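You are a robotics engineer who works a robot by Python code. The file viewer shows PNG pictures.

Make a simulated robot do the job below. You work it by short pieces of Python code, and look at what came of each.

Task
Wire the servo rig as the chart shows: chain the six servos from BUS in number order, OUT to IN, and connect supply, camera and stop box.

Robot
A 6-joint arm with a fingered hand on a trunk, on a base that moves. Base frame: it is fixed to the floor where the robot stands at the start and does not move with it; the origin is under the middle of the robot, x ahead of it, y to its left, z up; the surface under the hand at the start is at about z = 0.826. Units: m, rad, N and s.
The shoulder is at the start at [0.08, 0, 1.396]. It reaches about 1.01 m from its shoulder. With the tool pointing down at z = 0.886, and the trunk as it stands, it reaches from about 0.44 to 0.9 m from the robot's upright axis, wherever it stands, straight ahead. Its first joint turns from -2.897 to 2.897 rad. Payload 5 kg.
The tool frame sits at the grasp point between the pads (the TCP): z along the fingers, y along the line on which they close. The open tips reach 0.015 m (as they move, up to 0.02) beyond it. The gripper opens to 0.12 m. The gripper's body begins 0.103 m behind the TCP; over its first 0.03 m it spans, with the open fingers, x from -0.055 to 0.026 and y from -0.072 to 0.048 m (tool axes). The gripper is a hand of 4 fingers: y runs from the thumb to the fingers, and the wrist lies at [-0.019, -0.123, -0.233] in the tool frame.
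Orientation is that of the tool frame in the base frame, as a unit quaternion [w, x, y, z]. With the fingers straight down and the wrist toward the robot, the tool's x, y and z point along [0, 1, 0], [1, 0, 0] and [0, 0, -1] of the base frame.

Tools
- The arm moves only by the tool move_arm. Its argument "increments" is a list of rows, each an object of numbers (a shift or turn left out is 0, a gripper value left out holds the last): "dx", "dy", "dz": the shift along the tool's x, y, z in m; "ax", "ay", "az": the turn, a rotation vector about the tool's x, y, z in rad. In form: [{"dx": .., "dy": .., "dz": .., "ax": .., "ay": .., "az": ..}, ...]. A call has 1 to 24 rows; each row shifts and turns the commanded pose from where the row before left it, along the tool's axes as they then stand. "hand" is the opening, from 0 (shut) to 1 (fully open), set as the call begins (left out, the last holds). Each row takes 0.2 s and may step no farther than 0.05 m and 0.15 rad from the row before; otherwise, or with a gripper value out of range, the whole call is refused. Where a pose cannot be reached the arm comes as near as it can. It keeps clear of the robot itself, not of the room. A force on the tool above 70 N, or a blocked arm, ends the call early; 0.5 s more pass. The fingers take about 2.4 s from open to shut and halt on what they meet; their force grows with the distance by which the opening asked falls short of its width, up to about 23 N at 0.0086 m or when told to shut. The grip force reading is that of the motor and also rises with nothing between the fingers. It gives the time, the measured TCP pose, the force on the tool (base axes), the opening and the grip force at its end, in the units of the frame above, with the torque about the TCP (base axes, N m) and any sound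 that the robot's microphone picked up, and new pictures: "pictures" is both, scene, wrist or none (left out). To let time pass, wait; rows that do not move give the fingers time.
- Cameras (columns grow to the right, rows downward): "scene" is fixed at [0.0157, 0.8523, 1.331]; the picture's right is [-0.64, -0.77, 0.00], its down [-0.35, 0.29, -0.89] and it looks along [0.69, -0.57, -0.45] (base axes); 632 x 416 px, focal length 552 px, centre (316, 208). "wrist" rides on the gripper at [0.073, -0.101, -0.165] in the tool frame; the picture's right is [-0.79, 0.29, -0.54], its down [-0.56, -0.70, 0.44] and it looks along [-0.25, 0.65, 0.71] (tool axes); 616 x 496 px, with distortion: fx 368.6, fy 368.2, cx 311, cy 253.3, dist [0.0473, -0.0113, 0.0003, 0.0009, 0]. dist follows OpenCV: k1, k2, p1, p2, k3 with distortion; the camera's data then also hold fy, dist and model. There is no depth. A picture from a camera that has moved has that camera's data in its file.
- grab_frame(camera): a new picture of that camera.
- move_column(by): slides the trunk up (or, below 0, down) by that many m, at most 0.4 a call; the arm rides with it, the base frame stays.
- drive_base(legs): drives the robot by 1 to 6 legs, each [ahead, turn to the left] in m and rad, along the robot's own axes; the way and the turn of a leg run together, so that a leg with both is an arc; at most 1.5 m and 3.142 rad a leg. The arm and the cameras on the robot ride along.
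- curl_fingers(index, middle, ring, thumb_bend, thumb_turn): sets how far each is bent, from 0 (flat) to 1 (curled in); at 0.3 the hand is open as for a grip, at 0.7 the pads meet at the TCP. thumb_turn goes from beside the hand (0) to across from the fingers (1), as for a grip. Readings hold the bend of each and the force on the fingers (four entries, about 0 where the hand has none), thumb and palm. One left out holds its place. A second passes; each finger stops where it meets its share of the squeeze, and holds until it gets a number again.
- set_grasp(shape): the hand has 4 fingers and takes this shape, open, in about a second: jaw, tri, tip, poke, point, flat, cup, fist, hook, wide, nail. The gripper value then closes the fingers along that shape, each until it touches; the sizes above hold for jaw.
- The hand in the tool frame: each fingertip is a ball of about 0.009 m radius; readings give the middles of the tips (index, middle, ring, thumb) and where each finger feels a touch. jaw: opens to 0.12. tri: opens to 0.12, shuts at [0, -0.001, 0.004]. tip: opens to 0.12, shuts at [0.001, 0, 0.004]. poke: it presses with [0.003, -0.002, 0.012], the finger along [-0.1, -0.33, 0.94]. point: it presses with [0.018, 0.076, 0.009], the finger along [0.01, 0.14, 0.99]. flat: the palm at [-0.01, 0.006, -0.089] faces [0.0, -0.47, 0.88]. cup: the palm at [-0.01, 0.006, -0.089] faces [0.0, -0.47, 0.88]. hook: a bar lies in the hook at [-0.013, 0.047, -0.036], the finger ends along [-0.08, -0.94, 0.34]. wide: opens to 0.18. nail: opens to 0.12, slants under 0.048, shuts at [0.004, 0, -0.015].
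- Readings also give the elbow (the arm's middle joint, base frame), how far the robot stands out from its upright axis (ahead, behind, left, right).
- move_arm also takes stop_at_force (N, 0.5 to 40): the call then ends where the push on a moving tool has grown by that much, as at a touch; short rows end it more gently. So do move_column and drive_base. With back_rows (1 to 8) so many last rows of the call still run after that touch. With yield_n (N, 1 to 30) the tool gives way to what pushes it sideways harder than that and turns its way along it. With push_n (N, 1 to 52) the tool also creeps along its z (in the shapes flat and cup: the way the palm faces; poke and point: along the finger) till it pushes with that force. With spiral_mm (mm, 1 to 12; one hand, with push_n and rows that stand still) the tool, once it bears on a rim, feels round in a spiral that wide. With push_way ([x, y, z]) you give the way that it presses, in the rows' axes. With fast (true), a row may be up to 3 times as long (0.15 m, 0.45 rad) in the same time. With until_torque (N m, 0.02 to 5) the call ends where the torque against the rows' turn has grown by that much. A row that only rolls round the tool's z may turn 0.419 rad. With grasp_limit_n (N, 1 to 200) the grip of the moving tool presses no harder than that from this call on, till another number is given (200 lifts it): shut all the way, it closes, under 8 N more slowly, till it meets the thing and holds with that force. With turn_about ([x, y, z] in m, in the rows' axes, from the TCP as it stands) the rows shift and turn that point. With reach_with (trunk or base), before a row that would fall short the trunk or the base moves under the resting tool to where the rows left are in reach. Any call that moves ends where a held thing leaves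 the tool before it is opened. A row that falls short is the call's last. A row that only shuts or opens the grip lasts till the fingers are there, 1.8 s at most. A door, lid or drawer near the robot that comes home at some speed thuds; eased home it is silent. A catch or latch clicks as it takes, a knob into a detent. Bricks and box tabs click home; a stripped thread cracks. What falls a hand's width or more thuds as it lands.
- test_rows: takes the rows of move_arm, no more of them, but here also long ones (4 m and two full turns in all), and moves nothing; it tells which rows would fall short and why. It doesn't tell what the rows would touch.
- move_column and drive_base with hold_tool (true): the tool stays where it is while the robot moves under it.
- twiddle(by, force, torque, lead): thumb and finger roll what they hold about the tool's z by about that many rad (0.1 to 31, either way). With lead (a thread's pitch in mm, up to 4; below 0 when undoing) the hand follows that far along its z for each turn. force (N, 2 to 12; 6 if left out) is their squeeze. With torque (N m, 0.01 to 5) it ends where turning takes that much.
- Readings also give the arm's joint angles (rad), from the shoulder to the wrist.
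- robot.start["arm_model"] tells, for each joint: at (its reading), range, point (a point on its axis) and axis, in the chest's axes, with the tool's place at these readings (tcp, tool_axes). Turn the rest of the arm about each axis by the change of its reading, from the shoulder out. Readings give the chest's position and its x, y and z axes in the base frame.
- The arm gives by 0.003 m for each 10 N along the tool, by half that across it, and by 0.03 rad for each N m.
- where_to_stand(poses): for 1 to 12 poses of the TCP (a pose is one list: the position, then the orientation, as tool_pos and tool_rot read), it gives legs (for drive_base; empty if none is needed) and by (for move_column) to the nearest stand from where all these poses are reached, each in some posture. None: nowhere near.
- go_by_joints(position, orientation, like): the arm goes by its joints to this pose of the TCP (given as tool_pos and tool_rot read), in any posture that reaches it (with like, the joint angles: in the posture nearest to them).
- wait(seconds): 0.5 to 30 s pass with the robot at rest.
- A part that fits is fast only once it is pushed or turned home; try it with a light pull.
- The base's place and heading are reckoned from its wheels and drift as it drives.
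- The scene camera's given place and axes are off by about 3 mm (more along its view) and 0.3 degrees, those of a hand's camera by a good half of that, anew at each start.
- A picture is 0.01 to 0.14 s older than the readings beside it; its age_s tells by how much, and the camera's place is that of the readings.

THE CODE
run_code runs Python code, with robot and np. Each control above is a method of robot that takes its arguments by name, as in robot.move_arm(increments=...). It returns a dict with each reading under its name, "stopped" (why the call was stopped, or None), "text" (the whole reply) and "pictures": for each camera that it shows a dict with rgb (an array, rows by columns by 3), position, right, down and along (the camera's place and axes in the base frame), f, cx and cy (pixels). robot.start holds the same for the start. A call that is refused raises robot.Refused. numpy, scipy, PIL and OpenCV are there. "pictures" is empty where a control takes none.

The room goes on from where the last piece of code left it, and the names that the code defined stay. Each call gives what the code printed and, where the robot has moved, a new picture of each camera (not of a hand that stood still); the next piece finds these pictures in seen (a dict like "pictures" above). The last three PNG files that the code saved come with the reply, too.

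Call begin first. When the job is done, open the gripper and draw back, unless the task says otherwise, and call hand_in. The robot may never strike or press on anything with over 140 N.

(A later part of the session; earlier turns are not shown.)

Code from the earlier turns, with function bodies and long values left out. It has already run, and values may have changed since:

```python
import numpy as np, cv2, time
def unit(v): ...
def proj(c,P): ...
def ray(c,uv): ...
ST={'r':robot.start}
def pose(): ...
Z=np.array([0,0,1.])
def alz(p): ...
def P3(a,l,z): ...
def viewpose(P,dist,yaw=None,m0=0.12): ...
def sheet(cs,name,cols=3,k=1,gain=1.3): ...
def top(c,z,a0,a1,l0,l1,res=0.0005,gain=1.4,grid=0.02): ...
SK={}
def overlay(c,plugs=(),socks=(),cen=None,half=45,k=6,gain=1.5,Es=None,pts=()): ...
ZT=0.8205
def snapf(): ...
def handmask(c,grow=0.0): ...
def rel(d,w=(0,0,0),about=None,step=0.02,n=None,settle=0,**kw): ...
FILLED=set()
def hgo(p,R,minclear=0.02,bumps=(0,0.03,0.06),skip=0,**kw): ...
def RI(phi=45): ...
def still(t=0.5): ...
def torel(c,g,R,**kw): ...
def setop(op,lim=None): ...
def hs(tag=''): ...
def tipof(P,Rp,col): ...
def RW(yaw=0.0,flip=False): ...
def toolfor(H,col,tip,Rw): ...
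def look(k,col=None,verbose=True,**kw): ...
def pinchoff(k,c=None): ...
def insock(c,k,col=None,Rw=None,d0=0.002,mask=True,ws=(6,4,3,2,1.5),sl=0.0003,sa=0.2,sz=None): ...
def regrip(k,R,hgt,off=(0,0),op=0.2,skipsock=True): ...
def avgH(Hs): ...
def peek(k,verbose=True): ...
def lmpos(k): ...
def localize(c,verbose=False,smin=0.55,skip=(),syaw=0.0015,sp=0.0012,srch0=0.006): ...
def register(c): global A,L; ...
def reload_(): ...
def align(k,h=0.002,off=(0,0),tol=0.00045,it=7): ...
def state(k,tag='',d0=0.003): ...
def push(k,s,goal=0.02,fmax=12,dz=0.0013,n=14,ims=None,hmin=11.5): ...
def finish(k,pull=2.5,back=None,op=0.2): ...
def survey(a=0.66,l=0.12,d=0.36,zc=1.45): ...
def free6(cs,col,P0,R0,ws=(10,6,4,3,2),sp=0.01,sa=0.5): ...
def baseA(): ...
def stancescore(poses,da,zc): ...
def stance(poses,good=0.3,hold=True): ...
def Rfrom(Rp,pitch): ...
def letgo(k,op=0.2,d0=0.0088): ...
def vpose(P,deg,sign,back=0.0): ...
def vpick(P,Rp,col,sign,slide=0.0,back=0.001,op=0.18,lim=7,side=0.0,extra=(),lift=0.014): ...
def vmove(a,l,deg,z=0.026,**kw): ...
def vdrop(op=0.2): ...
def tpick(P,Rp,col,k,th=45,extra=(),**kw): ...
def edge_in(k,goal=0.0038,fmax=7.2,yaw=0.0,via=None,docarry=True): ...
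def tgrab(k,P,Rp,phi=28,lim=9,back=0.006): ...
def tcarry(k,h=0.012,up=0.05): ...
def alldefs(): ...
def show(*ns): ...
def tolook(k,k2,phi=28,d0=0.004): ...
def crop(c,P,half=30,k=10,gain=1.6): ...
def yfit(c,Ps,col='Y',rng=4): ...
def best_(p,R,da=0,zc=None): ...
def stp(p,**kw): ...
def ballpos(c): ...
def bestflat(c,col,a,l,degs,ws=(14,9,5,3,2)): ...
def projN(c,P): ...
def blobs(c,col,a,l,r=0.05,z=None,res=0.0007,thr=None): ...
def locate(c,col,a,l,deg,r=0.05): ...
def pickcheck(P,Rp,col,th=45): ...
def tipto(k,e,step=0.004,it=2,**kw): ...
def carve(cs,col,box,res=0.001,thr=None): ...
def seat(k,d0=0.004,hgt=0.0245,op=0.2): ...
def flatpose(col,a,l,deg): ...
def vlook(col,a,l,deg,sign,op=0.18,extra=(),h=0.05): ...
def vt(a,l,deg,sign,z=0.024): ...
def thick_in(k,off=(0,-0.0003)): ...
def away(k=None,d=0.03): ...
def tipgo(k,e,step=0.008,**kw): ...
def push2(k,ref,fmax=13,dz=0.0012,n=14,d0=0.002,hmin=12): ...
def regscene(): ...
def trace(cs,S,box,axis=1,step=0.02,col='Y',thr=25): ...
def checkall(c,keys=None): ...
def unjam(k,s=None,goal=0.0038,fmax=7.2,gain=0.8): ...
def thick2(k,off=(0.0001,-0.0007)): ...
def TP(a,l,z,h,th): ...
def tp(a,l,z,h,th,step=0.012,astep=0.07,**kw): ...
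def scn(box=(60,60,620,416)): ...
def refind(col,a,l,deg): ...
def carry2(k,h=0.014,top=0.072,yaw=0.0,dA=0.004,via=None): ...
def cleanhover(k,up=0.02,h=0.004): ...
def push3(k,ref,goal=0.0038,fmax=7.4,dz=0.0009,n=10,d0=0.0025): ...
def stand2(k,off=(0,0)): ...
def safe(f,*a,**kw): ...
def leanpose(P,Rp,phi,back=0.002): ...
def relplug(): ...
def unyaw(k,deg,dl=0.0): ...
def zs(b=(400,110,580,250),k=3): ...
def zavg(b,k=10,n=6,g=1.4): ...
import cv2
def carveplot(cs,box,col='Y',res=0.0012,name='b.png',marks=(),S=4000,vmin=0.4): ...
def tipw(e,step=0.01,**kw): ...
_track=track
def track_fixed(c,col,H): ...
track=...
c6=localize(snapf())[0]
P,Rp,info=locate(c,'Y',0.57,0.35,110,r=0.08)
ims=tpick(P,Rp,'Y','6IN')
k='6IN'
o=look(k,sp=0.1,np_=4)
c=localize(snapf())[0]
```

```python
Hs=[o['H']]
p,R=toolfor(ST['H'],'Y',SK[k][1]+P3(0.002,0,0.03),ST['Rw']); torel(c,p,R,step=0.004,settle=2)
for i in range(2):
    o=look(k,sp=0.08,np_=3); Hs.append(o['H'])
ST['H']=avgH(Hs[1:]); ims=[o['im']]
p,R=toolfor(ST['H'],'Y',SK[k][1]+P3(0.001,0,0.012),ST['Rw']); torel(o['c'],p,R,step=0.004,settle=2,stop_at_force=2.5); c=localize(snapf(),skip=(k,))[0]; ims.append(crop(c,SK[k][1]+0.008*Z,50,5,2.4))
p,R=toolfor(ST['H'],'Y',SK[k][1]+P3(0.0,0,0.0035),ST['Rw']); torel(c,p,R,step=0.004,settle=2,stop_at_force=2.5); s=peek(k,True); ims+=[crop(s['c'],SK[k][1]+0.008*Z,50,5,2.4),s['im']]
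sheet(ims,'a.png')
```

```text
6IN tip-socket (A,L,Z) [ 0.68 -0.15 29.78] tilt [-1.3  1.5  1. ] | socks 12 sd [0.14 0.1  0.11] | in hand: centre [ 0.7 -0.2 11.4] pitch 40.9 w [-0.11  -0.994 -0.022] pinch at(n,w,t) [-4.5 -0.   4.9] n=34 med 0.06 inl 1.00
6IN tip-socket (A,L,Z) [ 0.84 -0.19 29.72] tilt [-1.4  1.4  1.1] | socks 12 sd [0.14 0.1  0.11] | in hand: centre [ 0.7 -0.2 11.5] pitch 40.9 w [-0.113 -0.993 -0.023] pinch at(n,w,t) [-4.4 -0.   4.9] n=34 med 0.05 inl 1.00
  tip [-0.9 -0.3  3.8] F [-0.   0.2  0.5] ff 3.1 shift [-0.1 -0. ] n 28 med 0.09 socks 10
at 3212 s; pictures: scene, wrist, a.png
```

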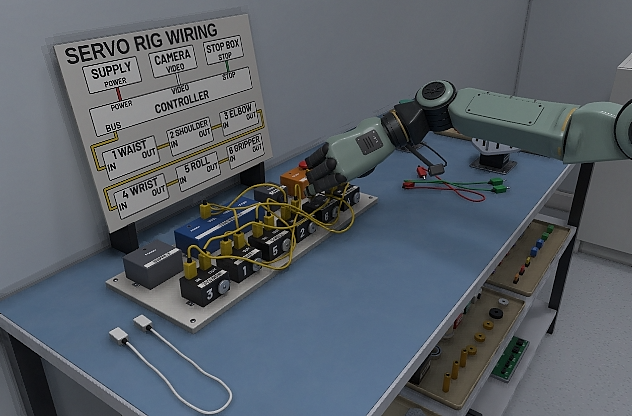

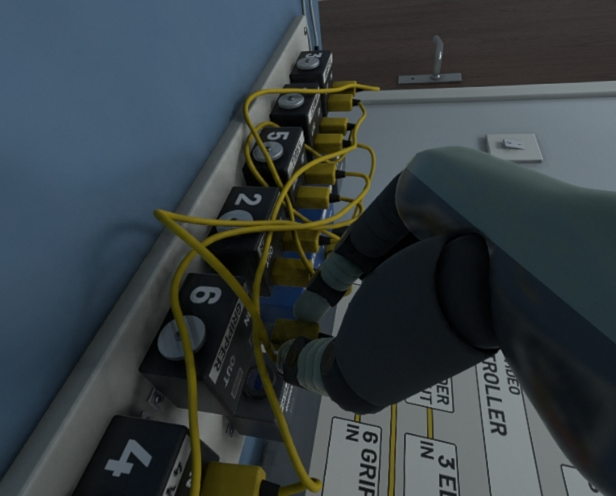

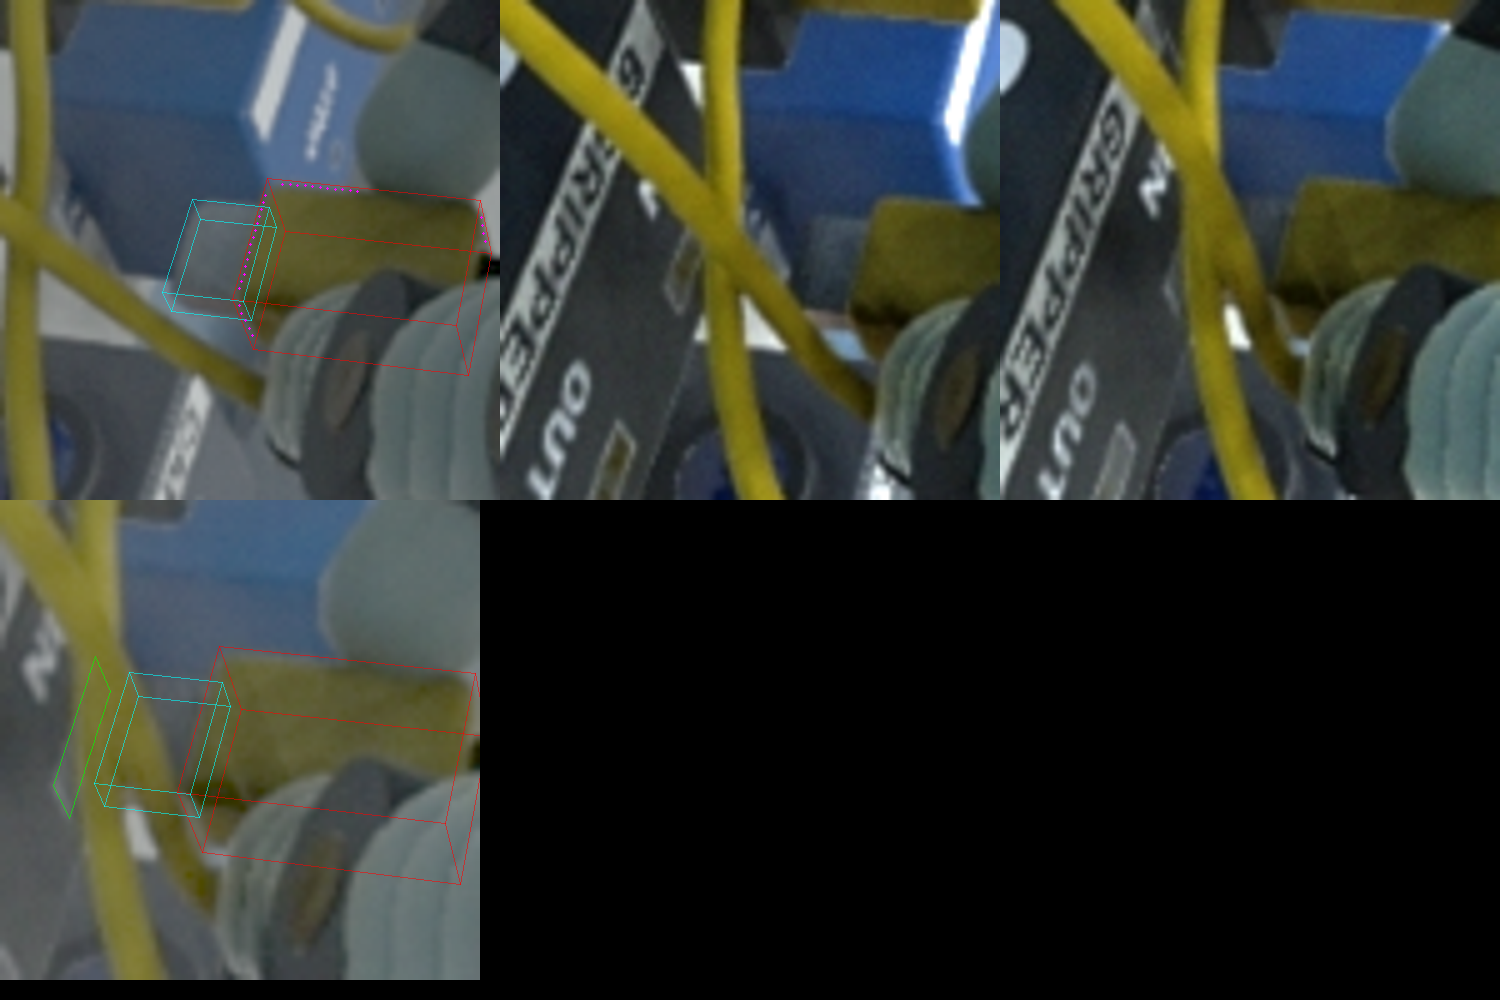

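```python
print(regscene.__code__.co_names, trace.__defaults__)
zavg((280,165,360,240),12,6,1.7).save('a.png')
```

```text
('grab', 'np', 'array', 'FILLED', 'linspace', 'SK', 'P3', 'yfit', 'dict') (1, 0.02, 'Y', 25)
at 3212 s; pictures: a.png
```

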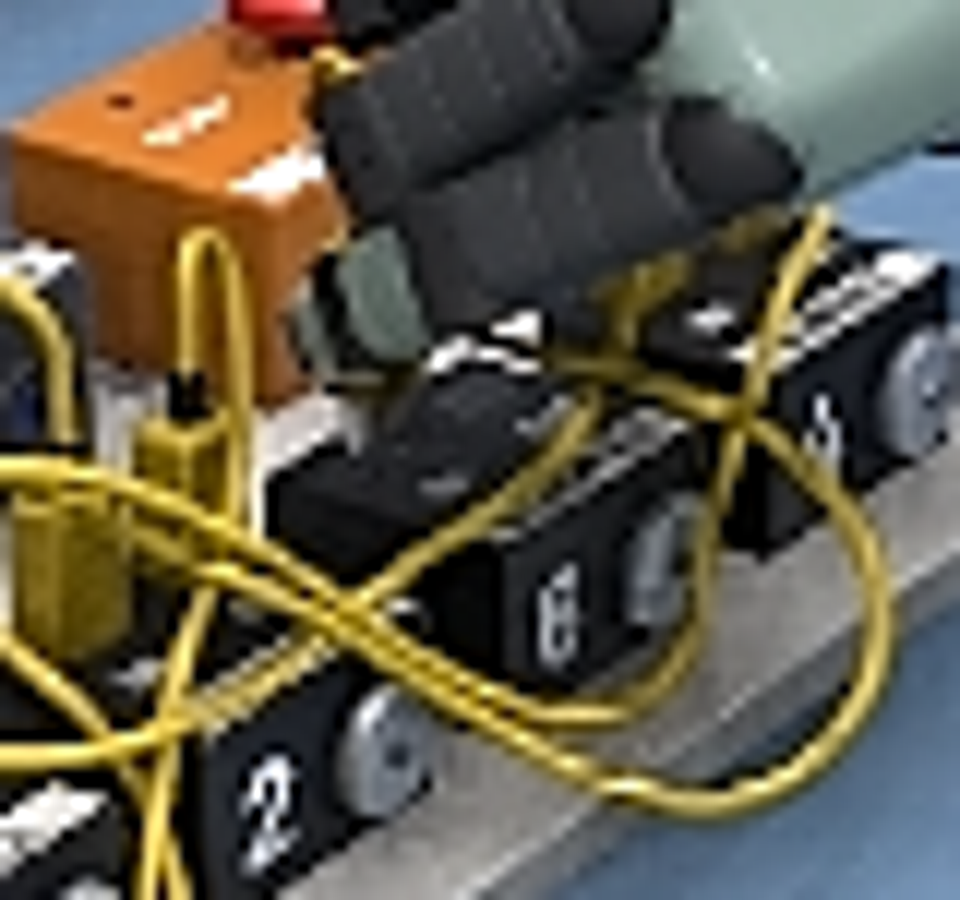

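```python
S=regscene(); S=S[0] if isinstance(S,tuple) else S
c=s['c']; u=proj(c,SK[k][1]+0.008*Z); u0=np.array([int(u[0]-50),int(u[1]-50)])
wp=np.array([(1130,70),(1205,175),(1245,275),(1270,340),(1295,385)],float); wp=(wp-[1000,0])/5+u0-0.5
sp=np.array([(430,368),(470,352),(540,358),(605,372),(680,395),(745,415),(810,470),(870,570)],float)/12+[280,165]-0.5
dense=np.concatenate([np.linspace(sp[i],sp[i+1],10) for i in range(len(sp)-1)])
for w in wp:
    r=unit(ray(c,w)); ts=np.linspace(0.1,0.26,400); Pw=c['position']+ts[:,None]*r; uv=projN(S,Pw); d=np.linalg.norm(uv[:,None]-dense[None],axis=2).min(1); i=d.argmin()
    print((alz(Pw[i]-SK[k][1])*1000).round(0),round(d[i],1))
```

```text
[-60. -16.  14.] 0.2
[-44. -15.  17.] 0.1
[-25. -15.  16.] 0.1
[ -7. -13.  15.] 0.4
[ -4. -17.  18.] 3.0
at 3212 s; pictures: none, as the robot has not moved
```

```python
_handmask=handmask; XM=[None]
def handmask(c,grow=0.002):
    m=_handmask(c,grow)
    if XM[0] is not None:
        m=m.copy(); mm=np.zeros(m.shape,np.uint8); cv2.fillPoly(mm,[np.array(XM[0],np.int32)],1); m|=mm>0
    return m
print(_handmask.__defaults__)
def handmask(c,*a,**kw):
    m=_handmask(c,*a,**kw)
    if XM[0] is not None:
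        mm=np.zeros(m.shape,np.uint8); cv2.fillPoly(mm,[np.array(XM[0],np.int32)],1); m=m|(mm>0)
    return m
XM[0]=[(240,300),(279,300),(279,370),(240,370)]
rel(np.zeros(3),-Z*np.radians(2.5),about=pose()[0]+(SK[k][1]-s['c']['tool'][0]),n=3,settle=1)
def enter2(k,off,fixed=True,fmax=3.5,n=14,dz=0.0008):
    global track
    log=[]
    if fixed: track=track_fixed
    try:
        s=align(k,off=off,h=0.0016)
        for i in range(n):
            e=s['e']; F=s['F']; x=_track(s['c'],ST['col'],ST['H'])
            et=alz(tipof(x[0],x[1],ST['col'])-SK[k][1]); log.append(i); print((e*1000).round(1),'tracked',(et*1000).round(1),x[3]['n'],'F',alz(F).round(1))
            if F[2]>fmax or e[2]<-0.0045 or (F[2]>1.5 and e[2]>-0.0012): break
            g=0.7 if e[2]>-0.001 and F[2]<0.9 else 0.3; d=(np.array(off)-e[:2])*g; down=-dz
            if 0.0002<e[2]<0.0016 and np.hypot(*(np.array(off)-e[:2]))>0.0007: down=0
            rel(P3(d[0],d[1],down),n=2,settle=1); s=peek(k)
    finally: track=_track
    return s
s=enter2(k,(-0.0003,0.0001)); pinch(3,True); print(pinchoff(k)[0].round(1))
sheet([s['im'],crop(s['c'],SK[k][1]+0.008*Z,30,8,2.8)],'a.png')
```

```text
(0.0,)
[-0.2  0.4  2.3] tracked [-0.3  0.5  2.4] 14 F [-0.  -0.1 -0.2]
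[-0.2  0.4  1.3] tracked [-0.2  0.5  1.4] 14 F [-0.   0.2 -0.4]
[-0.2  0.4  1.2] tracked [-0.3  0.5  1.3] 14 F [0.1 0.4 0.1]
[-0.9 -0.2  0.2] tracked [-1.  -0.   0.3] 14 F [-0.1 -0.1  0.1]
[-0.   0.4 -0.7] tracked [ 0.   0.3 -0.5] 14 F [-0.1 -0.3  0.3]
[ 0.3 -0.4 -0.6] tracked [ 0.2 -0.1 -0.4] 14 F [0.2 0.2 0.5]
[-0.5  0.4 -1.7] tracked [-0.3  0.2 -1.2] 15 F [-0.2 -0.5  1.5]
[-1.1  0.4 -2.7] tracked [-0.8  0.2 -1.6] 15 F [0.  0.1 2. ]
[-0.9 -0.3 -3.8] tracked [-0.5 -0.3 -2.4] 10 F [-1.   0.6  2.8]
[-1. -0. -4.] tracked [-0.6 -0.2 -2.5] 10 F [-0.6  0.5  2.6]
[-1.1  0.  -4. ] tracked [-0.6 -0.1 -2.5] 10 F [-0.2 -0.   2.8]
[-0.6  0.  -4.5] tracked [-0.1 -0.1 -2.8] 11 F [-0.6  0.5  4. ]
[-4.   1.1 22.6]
at 3232 s; pictures: scene, wrist, a.png
```

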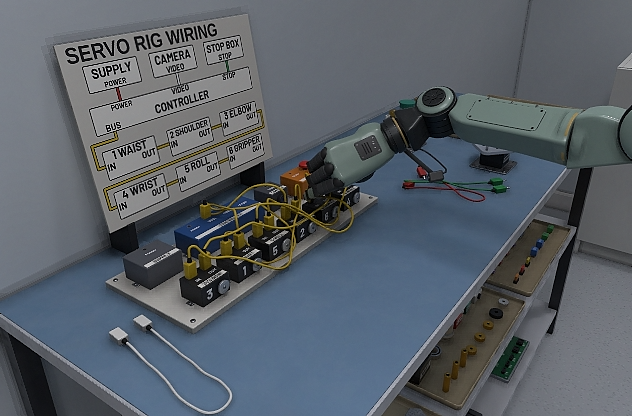

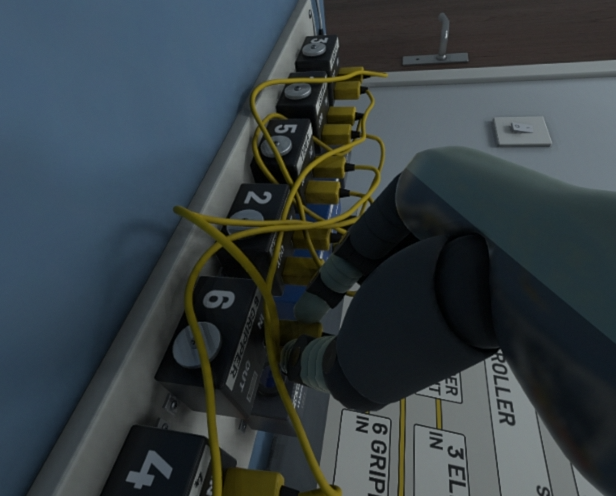

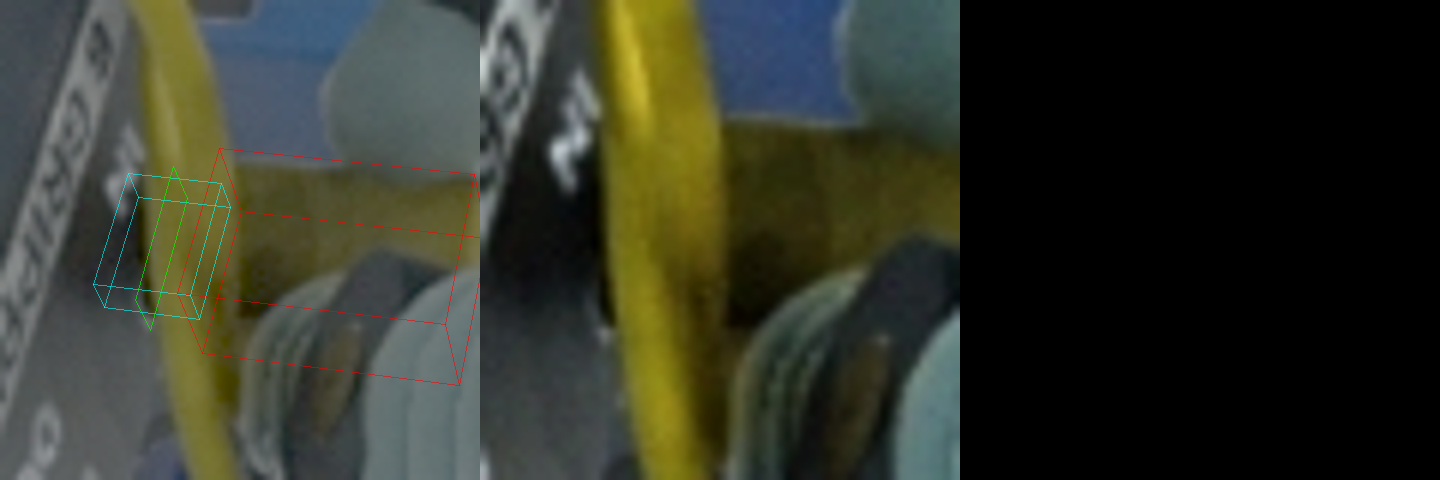

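```python
def push4(k,ref,goal=0.004,fmax=7.0,dz=0.0009,n=8,hmin=19.5):
    pinch(3,True); e,c=pinchoff(k); F=still()
    for i in range(n):
        lat=np.clip((np.array(ref)-e[:2])*0.0005,-0.0008,0.0008); down=-dz if F[2]<fmax else 0
        rel(P3(lat[0],lat[1],down),n=3,settle=1); F=still(); pinch(2); e,c=pinchoff(k)
        x=_track(c,ST['col'],ST['H']); et=alz(tipof(x[0],x[1],ST['col'])-SK[k][1]); print('  pinch',e.round(1),'F',alz(F).round(1),'tracked',(et*1000).round(1),x[3]['n'],'ff',ST['r']['finger forces'][0],ST['heard'])
        if -et[2]>goal or F[2]>fmax or e[2]<hmin: break
    return -et[2],c
XM[0]=[(240,300),(283,300),(283,370),(240,370)]
d,c=push4(k,(-4.4,0.6)); sheet([crop(c,SK[k][1]+0.008*Z,30,8,2.8)],'a.png')
```

```text
pinch [-4.5  0.8 21.9] F [-1.   1.3  6. ] tracked [-0.3 -0.1 -3.1] 7 ff 9.0 []
  pinch [-3.9  0.7 21.5] F [-1.1  1.4  5.8] tracked [ 0.   0.1 -3.6] 9 ff 9.1 []
  pinch [-4.4  1.  21.3] F [-0.8  1.1  5.8] tracked [-0.3 -0.1 -3.7] 7 ff 8.8 []
  pinch [-4.3  0.9 20.6] F [-1.3  1.4  6.6] tracked [-0.2 -0.  -4.2] 8 ff 9.1 []
at 3241 s; pictures: scene, wrist, a.png
```

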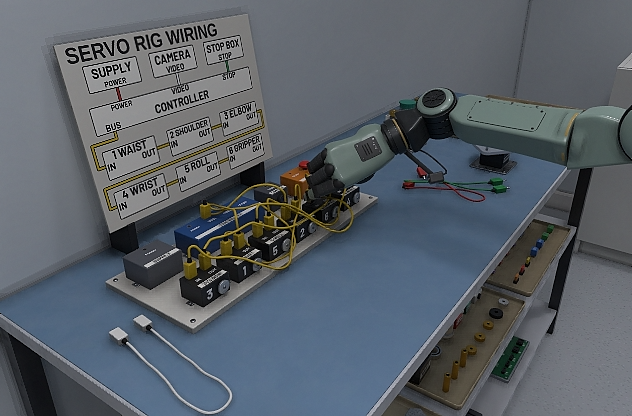

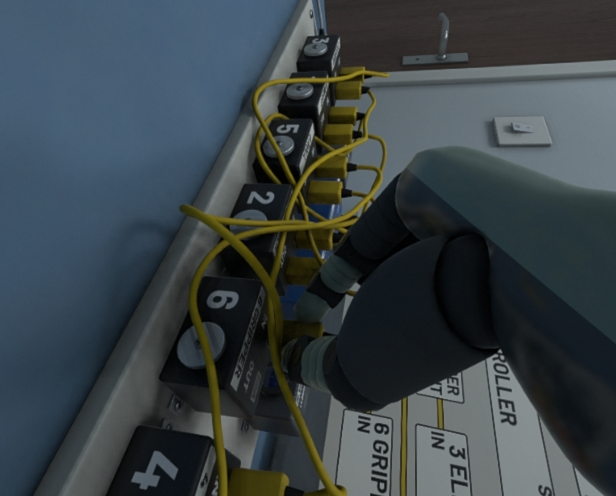

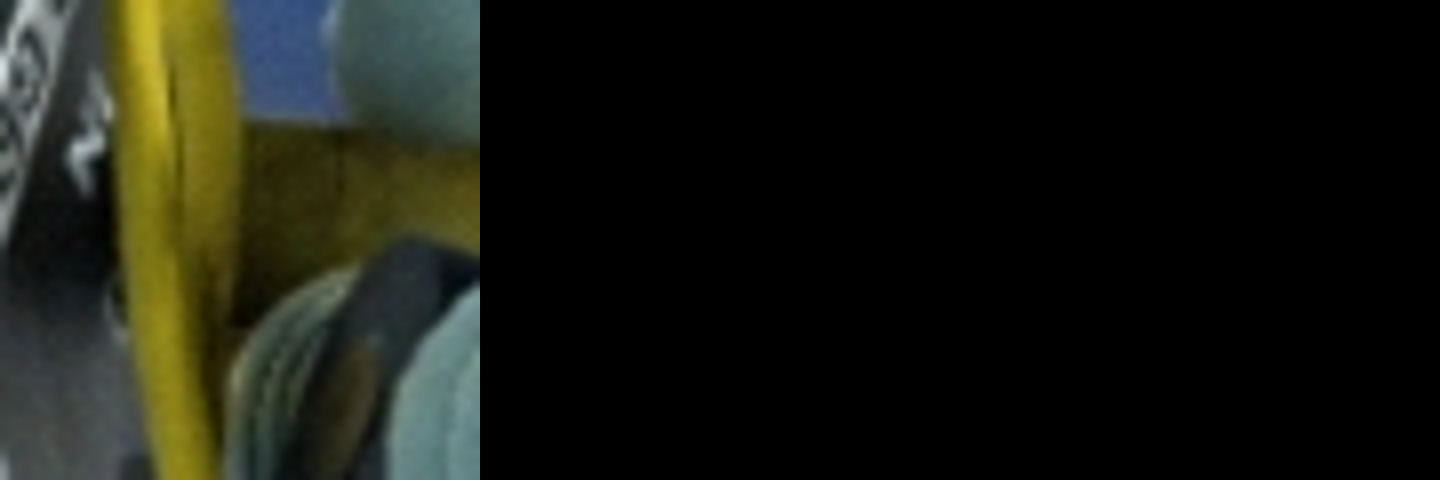

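```python
im,info=letgo(k,op=0.165,d0=0.004); c=localize(snapf(),skip=(k,))[0]; hs('open')
sheet([im,crop(c,SK[k][1]+0.012*Z,40,8,2.8)],'a.png')
```

```text
released: depth 4.4 off [ 0. -0.] top leans (A,L) -0.0 0.6 yaw 0.2 sd [1.7 3.  5.1] n=29 med 0.02 F [ 0.5 -0.2  0.2]
open z 0.8899 F [0.1 0.1 0.5] ff [0.0, 0.0, 0.1, 0.0] w 0.0215 tips [0.0024, 0.0186, 0.0046] [-0.0006, -0.0205, 0.0032] []
at 3247 s; pictures: scene, wrist, a.png
```

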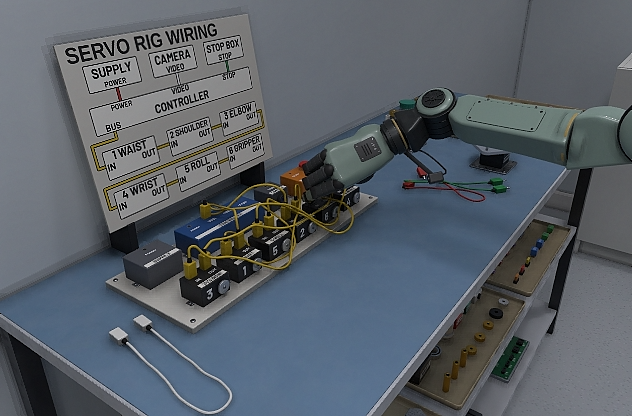

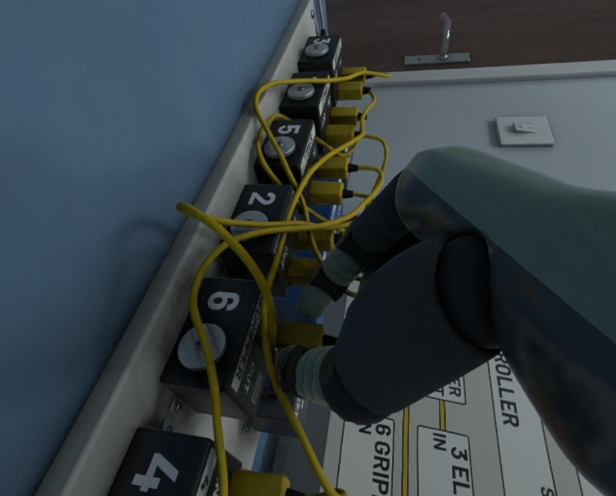

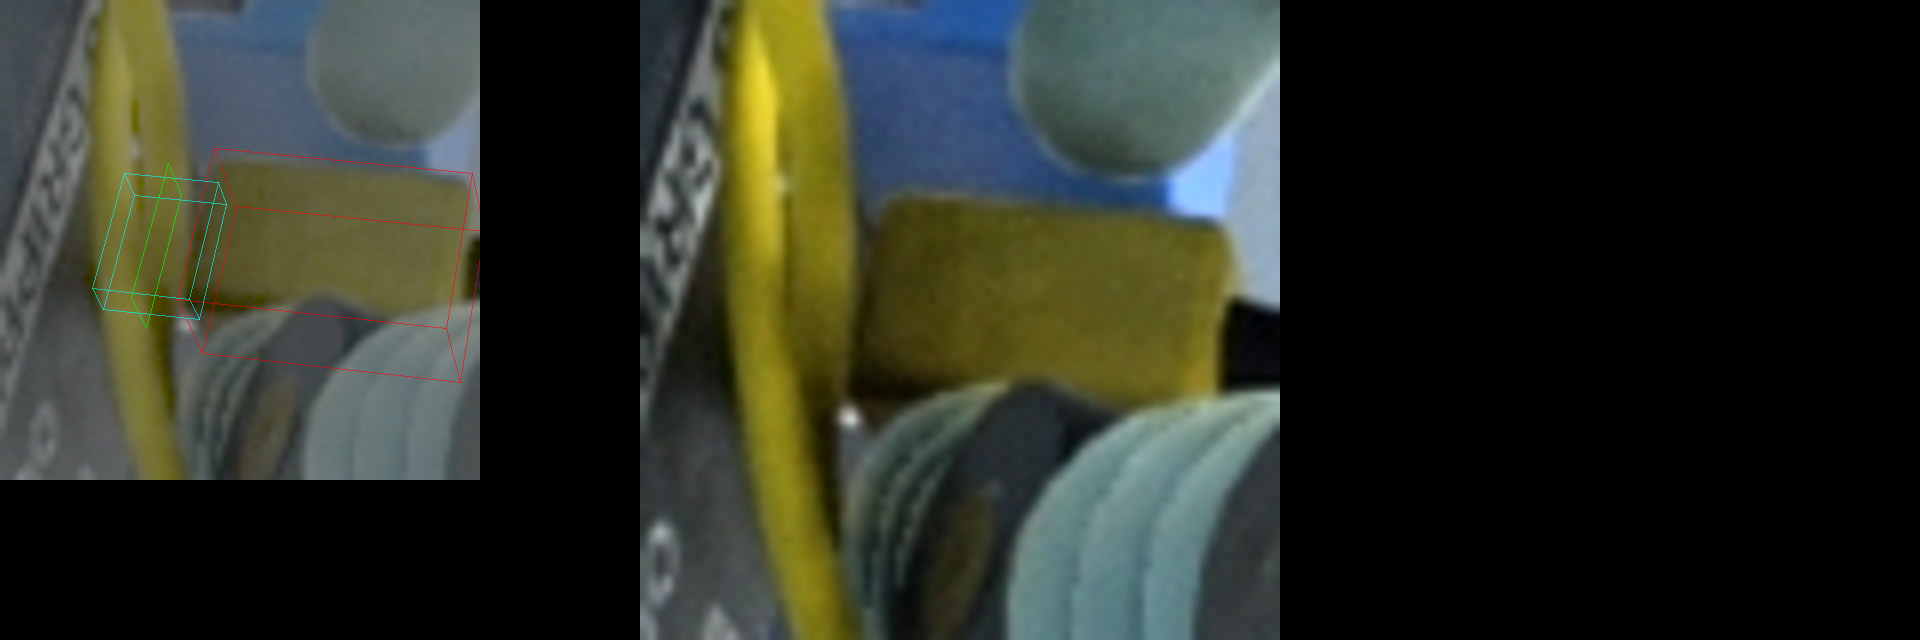

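```python
XM[0]=[(240,300),(276,300),(276,370),(240,370)]
regrip(k,RI(45),0.0235,(0,0)); setop(0,12); ST['centred']=True; still(1.0); pinch(4,True); hs('shut'); e,c=pinchoff(k); print(e.round(1)); ST['heard']=[]
snap,im2=push2(k,(-0.4,float(np.clip(e[1],-0.3,0.8))),n=11,d0=0.0044); print(snap)
sheet(im2[-3:],'a.png')
```

```text
regrip off [ 0.2 -0.1 -0. ] 9
shut z 0.8928 F [ 0.3  1.4 -0.2] ff [11.7, 0.0, 0.0, 10.5] w 0.0112 tips [0.0019, 0.0142, 0.0043] [-0.0004, -0.0157, 0.0034] ['touch: [[0.002, 0.0083, 0.0047], -, -, [-0.0003, -0.0082, 0.0038]]']
[-0.8  0.6 23.4]
  pinch [-0.9 -0.2 23.4] F [-0.2  2.2  2.5] depth 4.3 n 29
  pinch [-0.4  0.1 23. ] F [-0.2  1.9  3.6] depth 4.1 n 29
  pinch [-0.5  0.7 22.6] F [-0.4  1.7  5.2] depth 4.1 n 30
  pinch [ 0.1  0.4 22.6] F [-0.3  2.3  5.3] depth 3.8 n 30
  pinch [ 0.2  0.9 22.3] F [-0.4  2.1  6.9] depth 3.8 n 29
  pinch [-0.4  0.5 21.7] F [-0.4  3.4  8.6] depth 4.3 n 29
  pinch [-0.1  0.6 21.2] F [-0.4  3.1  9.8] depth 4.7 n 29
  pinch [ 0.3  0.7 18.6] F [-0.9  3.   8.9] depth 7.5 n 27
  >> heard: snap
  pinch [-0.5  0.6 17.8] F [-0.2  2.6  7.8] depth 8.5 n 26
  pinch [-0.3  0.7 17.1] F [-0.3  2.1  9.4] depth 9.0 n 26
True
at 3278 s; pictures: scene, wrist, a.png
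```

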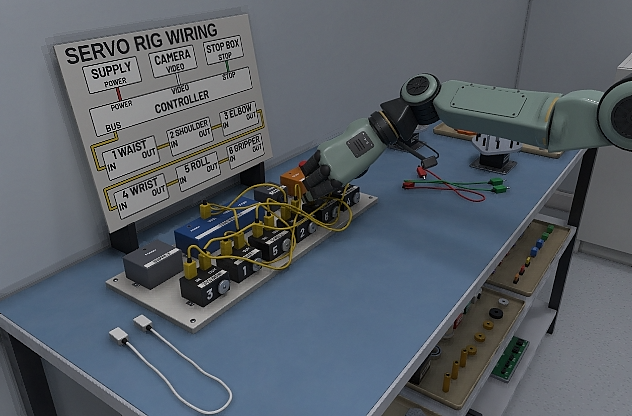

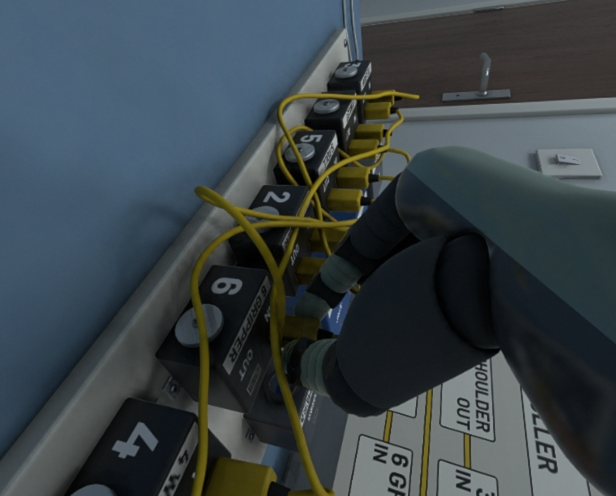

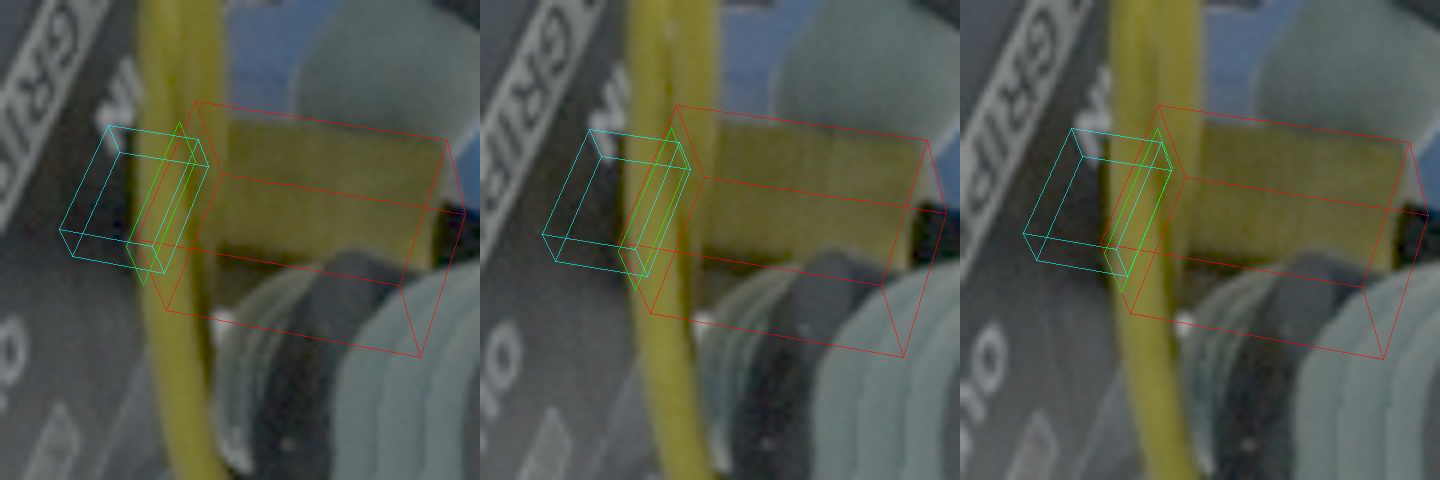

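```python
im,info=letgo(k,op=0.18); XM[0]=None; away(k); still(); ST['centred']=False; ST['tether']=False
show('checkall')
rel(0.04*Z,step=0.012); tp(0.77,0.02,0.985,130,-25,step=0.02,minclear=0.02); still(); c=localize(snapf())[0]; r=checkall(c)
P,Rp,info=insock(c,k,col='Y',Rw=RW(),d0=0.0088,sa=0.1); print(info['txt']); sheet([overlay(c,[(P,Rp,'Y')],[k],half=60,k=5,gain=2)],'a.png')
```

```text
released: depth 9.2 off [ 0.1 -0.1] top leans (A,L) 1.0 1.0 yaw -0.6 sd [2.4 3.6 5.2] n=28 med 0.06 F [-0.3 -0.1  0.2]
Traceback (most recent call last):
  File "code277", line 2, in <module>
    show('checkall')
    ~~~~^^^^^^^^^^^^
  File "code96", line 19, in show
    print('#',DD[n][0]); print(DD[n][1])
              ~~^^^
KeyError: 'checkall'
at 3290 s; pictures: scene, wrist
```

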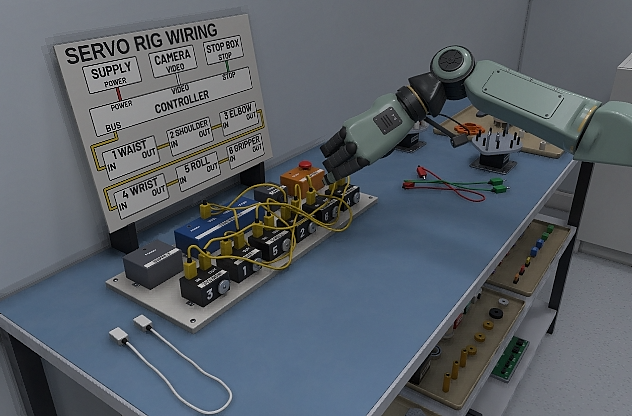

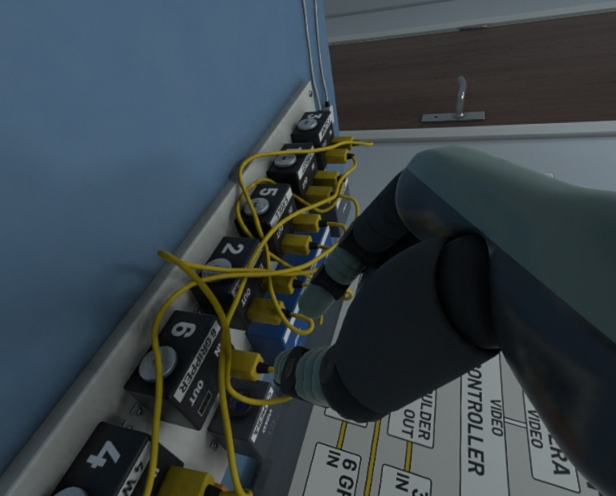

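```python
rel(0.04*Z,step=0.012); tp(0.78,-0.03,0.99,125,-22,step=0.02,minclear=0.02); still(); c=localize(snapf())[0]; r=checkall(c); print(r)
P,Rp,info=insock(c,k,col='Y',Rw=RW(),d0=0.0088,sa=0.1); print(info['txt']); sheet([overlay(c,[(P,Rp,'Y')],[k],half=60,k=5,gain=2)],'a.png'); print(sorted(FILLED))
```

```text
2IN depth 9.4 off [-0.   0.1] top leans (A,L) -0.2 1.5 yaw -1.3 sd [0.9 0.9 3. ] n=29 med 0.09
2OUT depth 9.5 off [ 0.1 -0.1] top leans (A,L) 0.1 1.3 yaw 0.8 sd [0.6 0.8 1.3] n=48 med 0.07
4IN depth 8.6 off [-0.   0.5] top leans (A,L) -0.6 3.2 yaw 0.5 sd [0.4 1.  0.9] n=49 med 0.12
4OUT depth 9.1 off [0. 0.] top leans (A,L) 0.3 -0.2 yaw -0.4 sd [0.5 1.  1.3] n=41 med 0.09
5OUT depth 9.5 off [0.1 0. ] top leans (A,L) 0.4 0.7 yaw -4.0 sd [0.9 0.8 1.1] n=51 med 0.09
6IN depth 9.3 off [ 0.1 -0.1] top leans (A,L) -1.4 0.9 yaw 1.9 sd [0.5 0.9 1.1] n=55 med 0.07
BUS depth 9.1 off [0. 0.] top leans (A,L) 2.1 0.3 yaw -5.5 sd [1.6 1.7 2.7] n=36 med 0.12
None
depth 9.3 off [ 0.1 -0.1] top leans (A,L) -1.4 0.9 yaw 1.9 sd [0.5 0.9 1.1] n=55 med 0.07
['1IN', '1OUT', '2IN', '2OUT', '3IN', '3OUT', '4IN', '4OUT', '5IN', '5OUT', '6IN', 'BUS']
at 3296 s; pictures: scene, wrist, a.png
```

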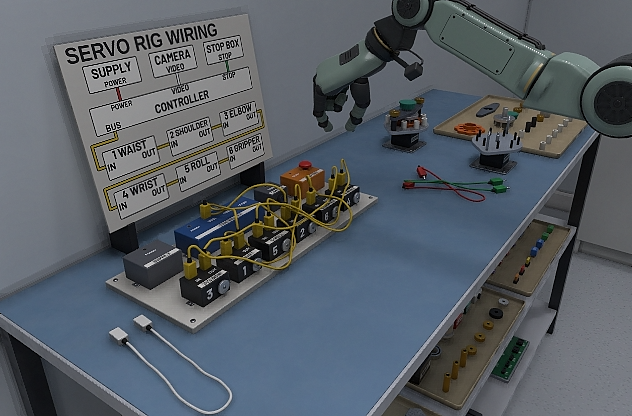

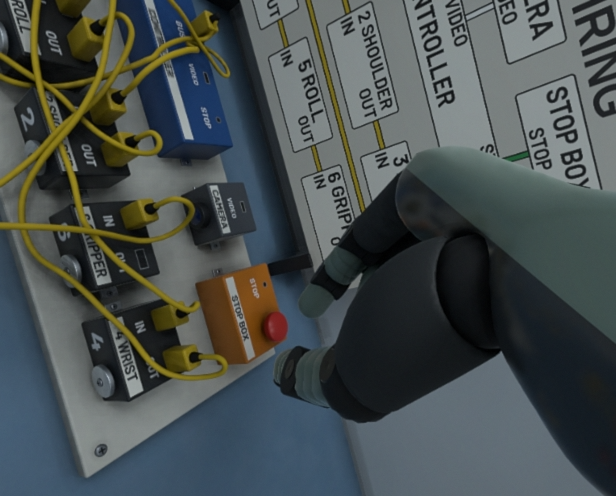

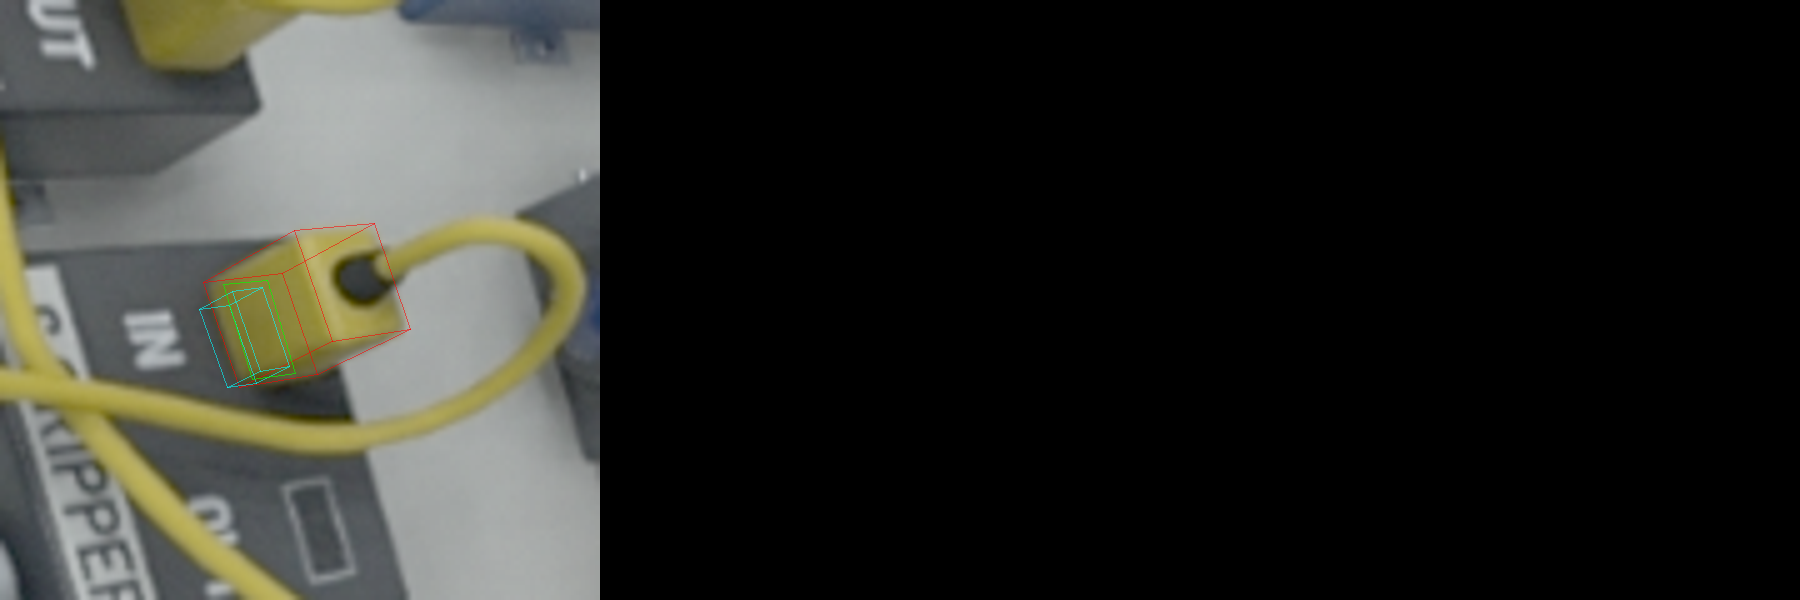

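```python
p,R=viewpose(P3(0.63,-0.36,0.83),0.36); print(alz(p)); hgo(p,R,minclear=0.03); still(); cA=snapf()
top(cA,ZT+0.004,0.47,0.78,-0.38,-0.08,0.0003,1.6,0.05).save('a.png')
```

```text
[ 0.587  -0.3097  0.9799]
at 3300 s; pictures: scene, wrist, a.png
```

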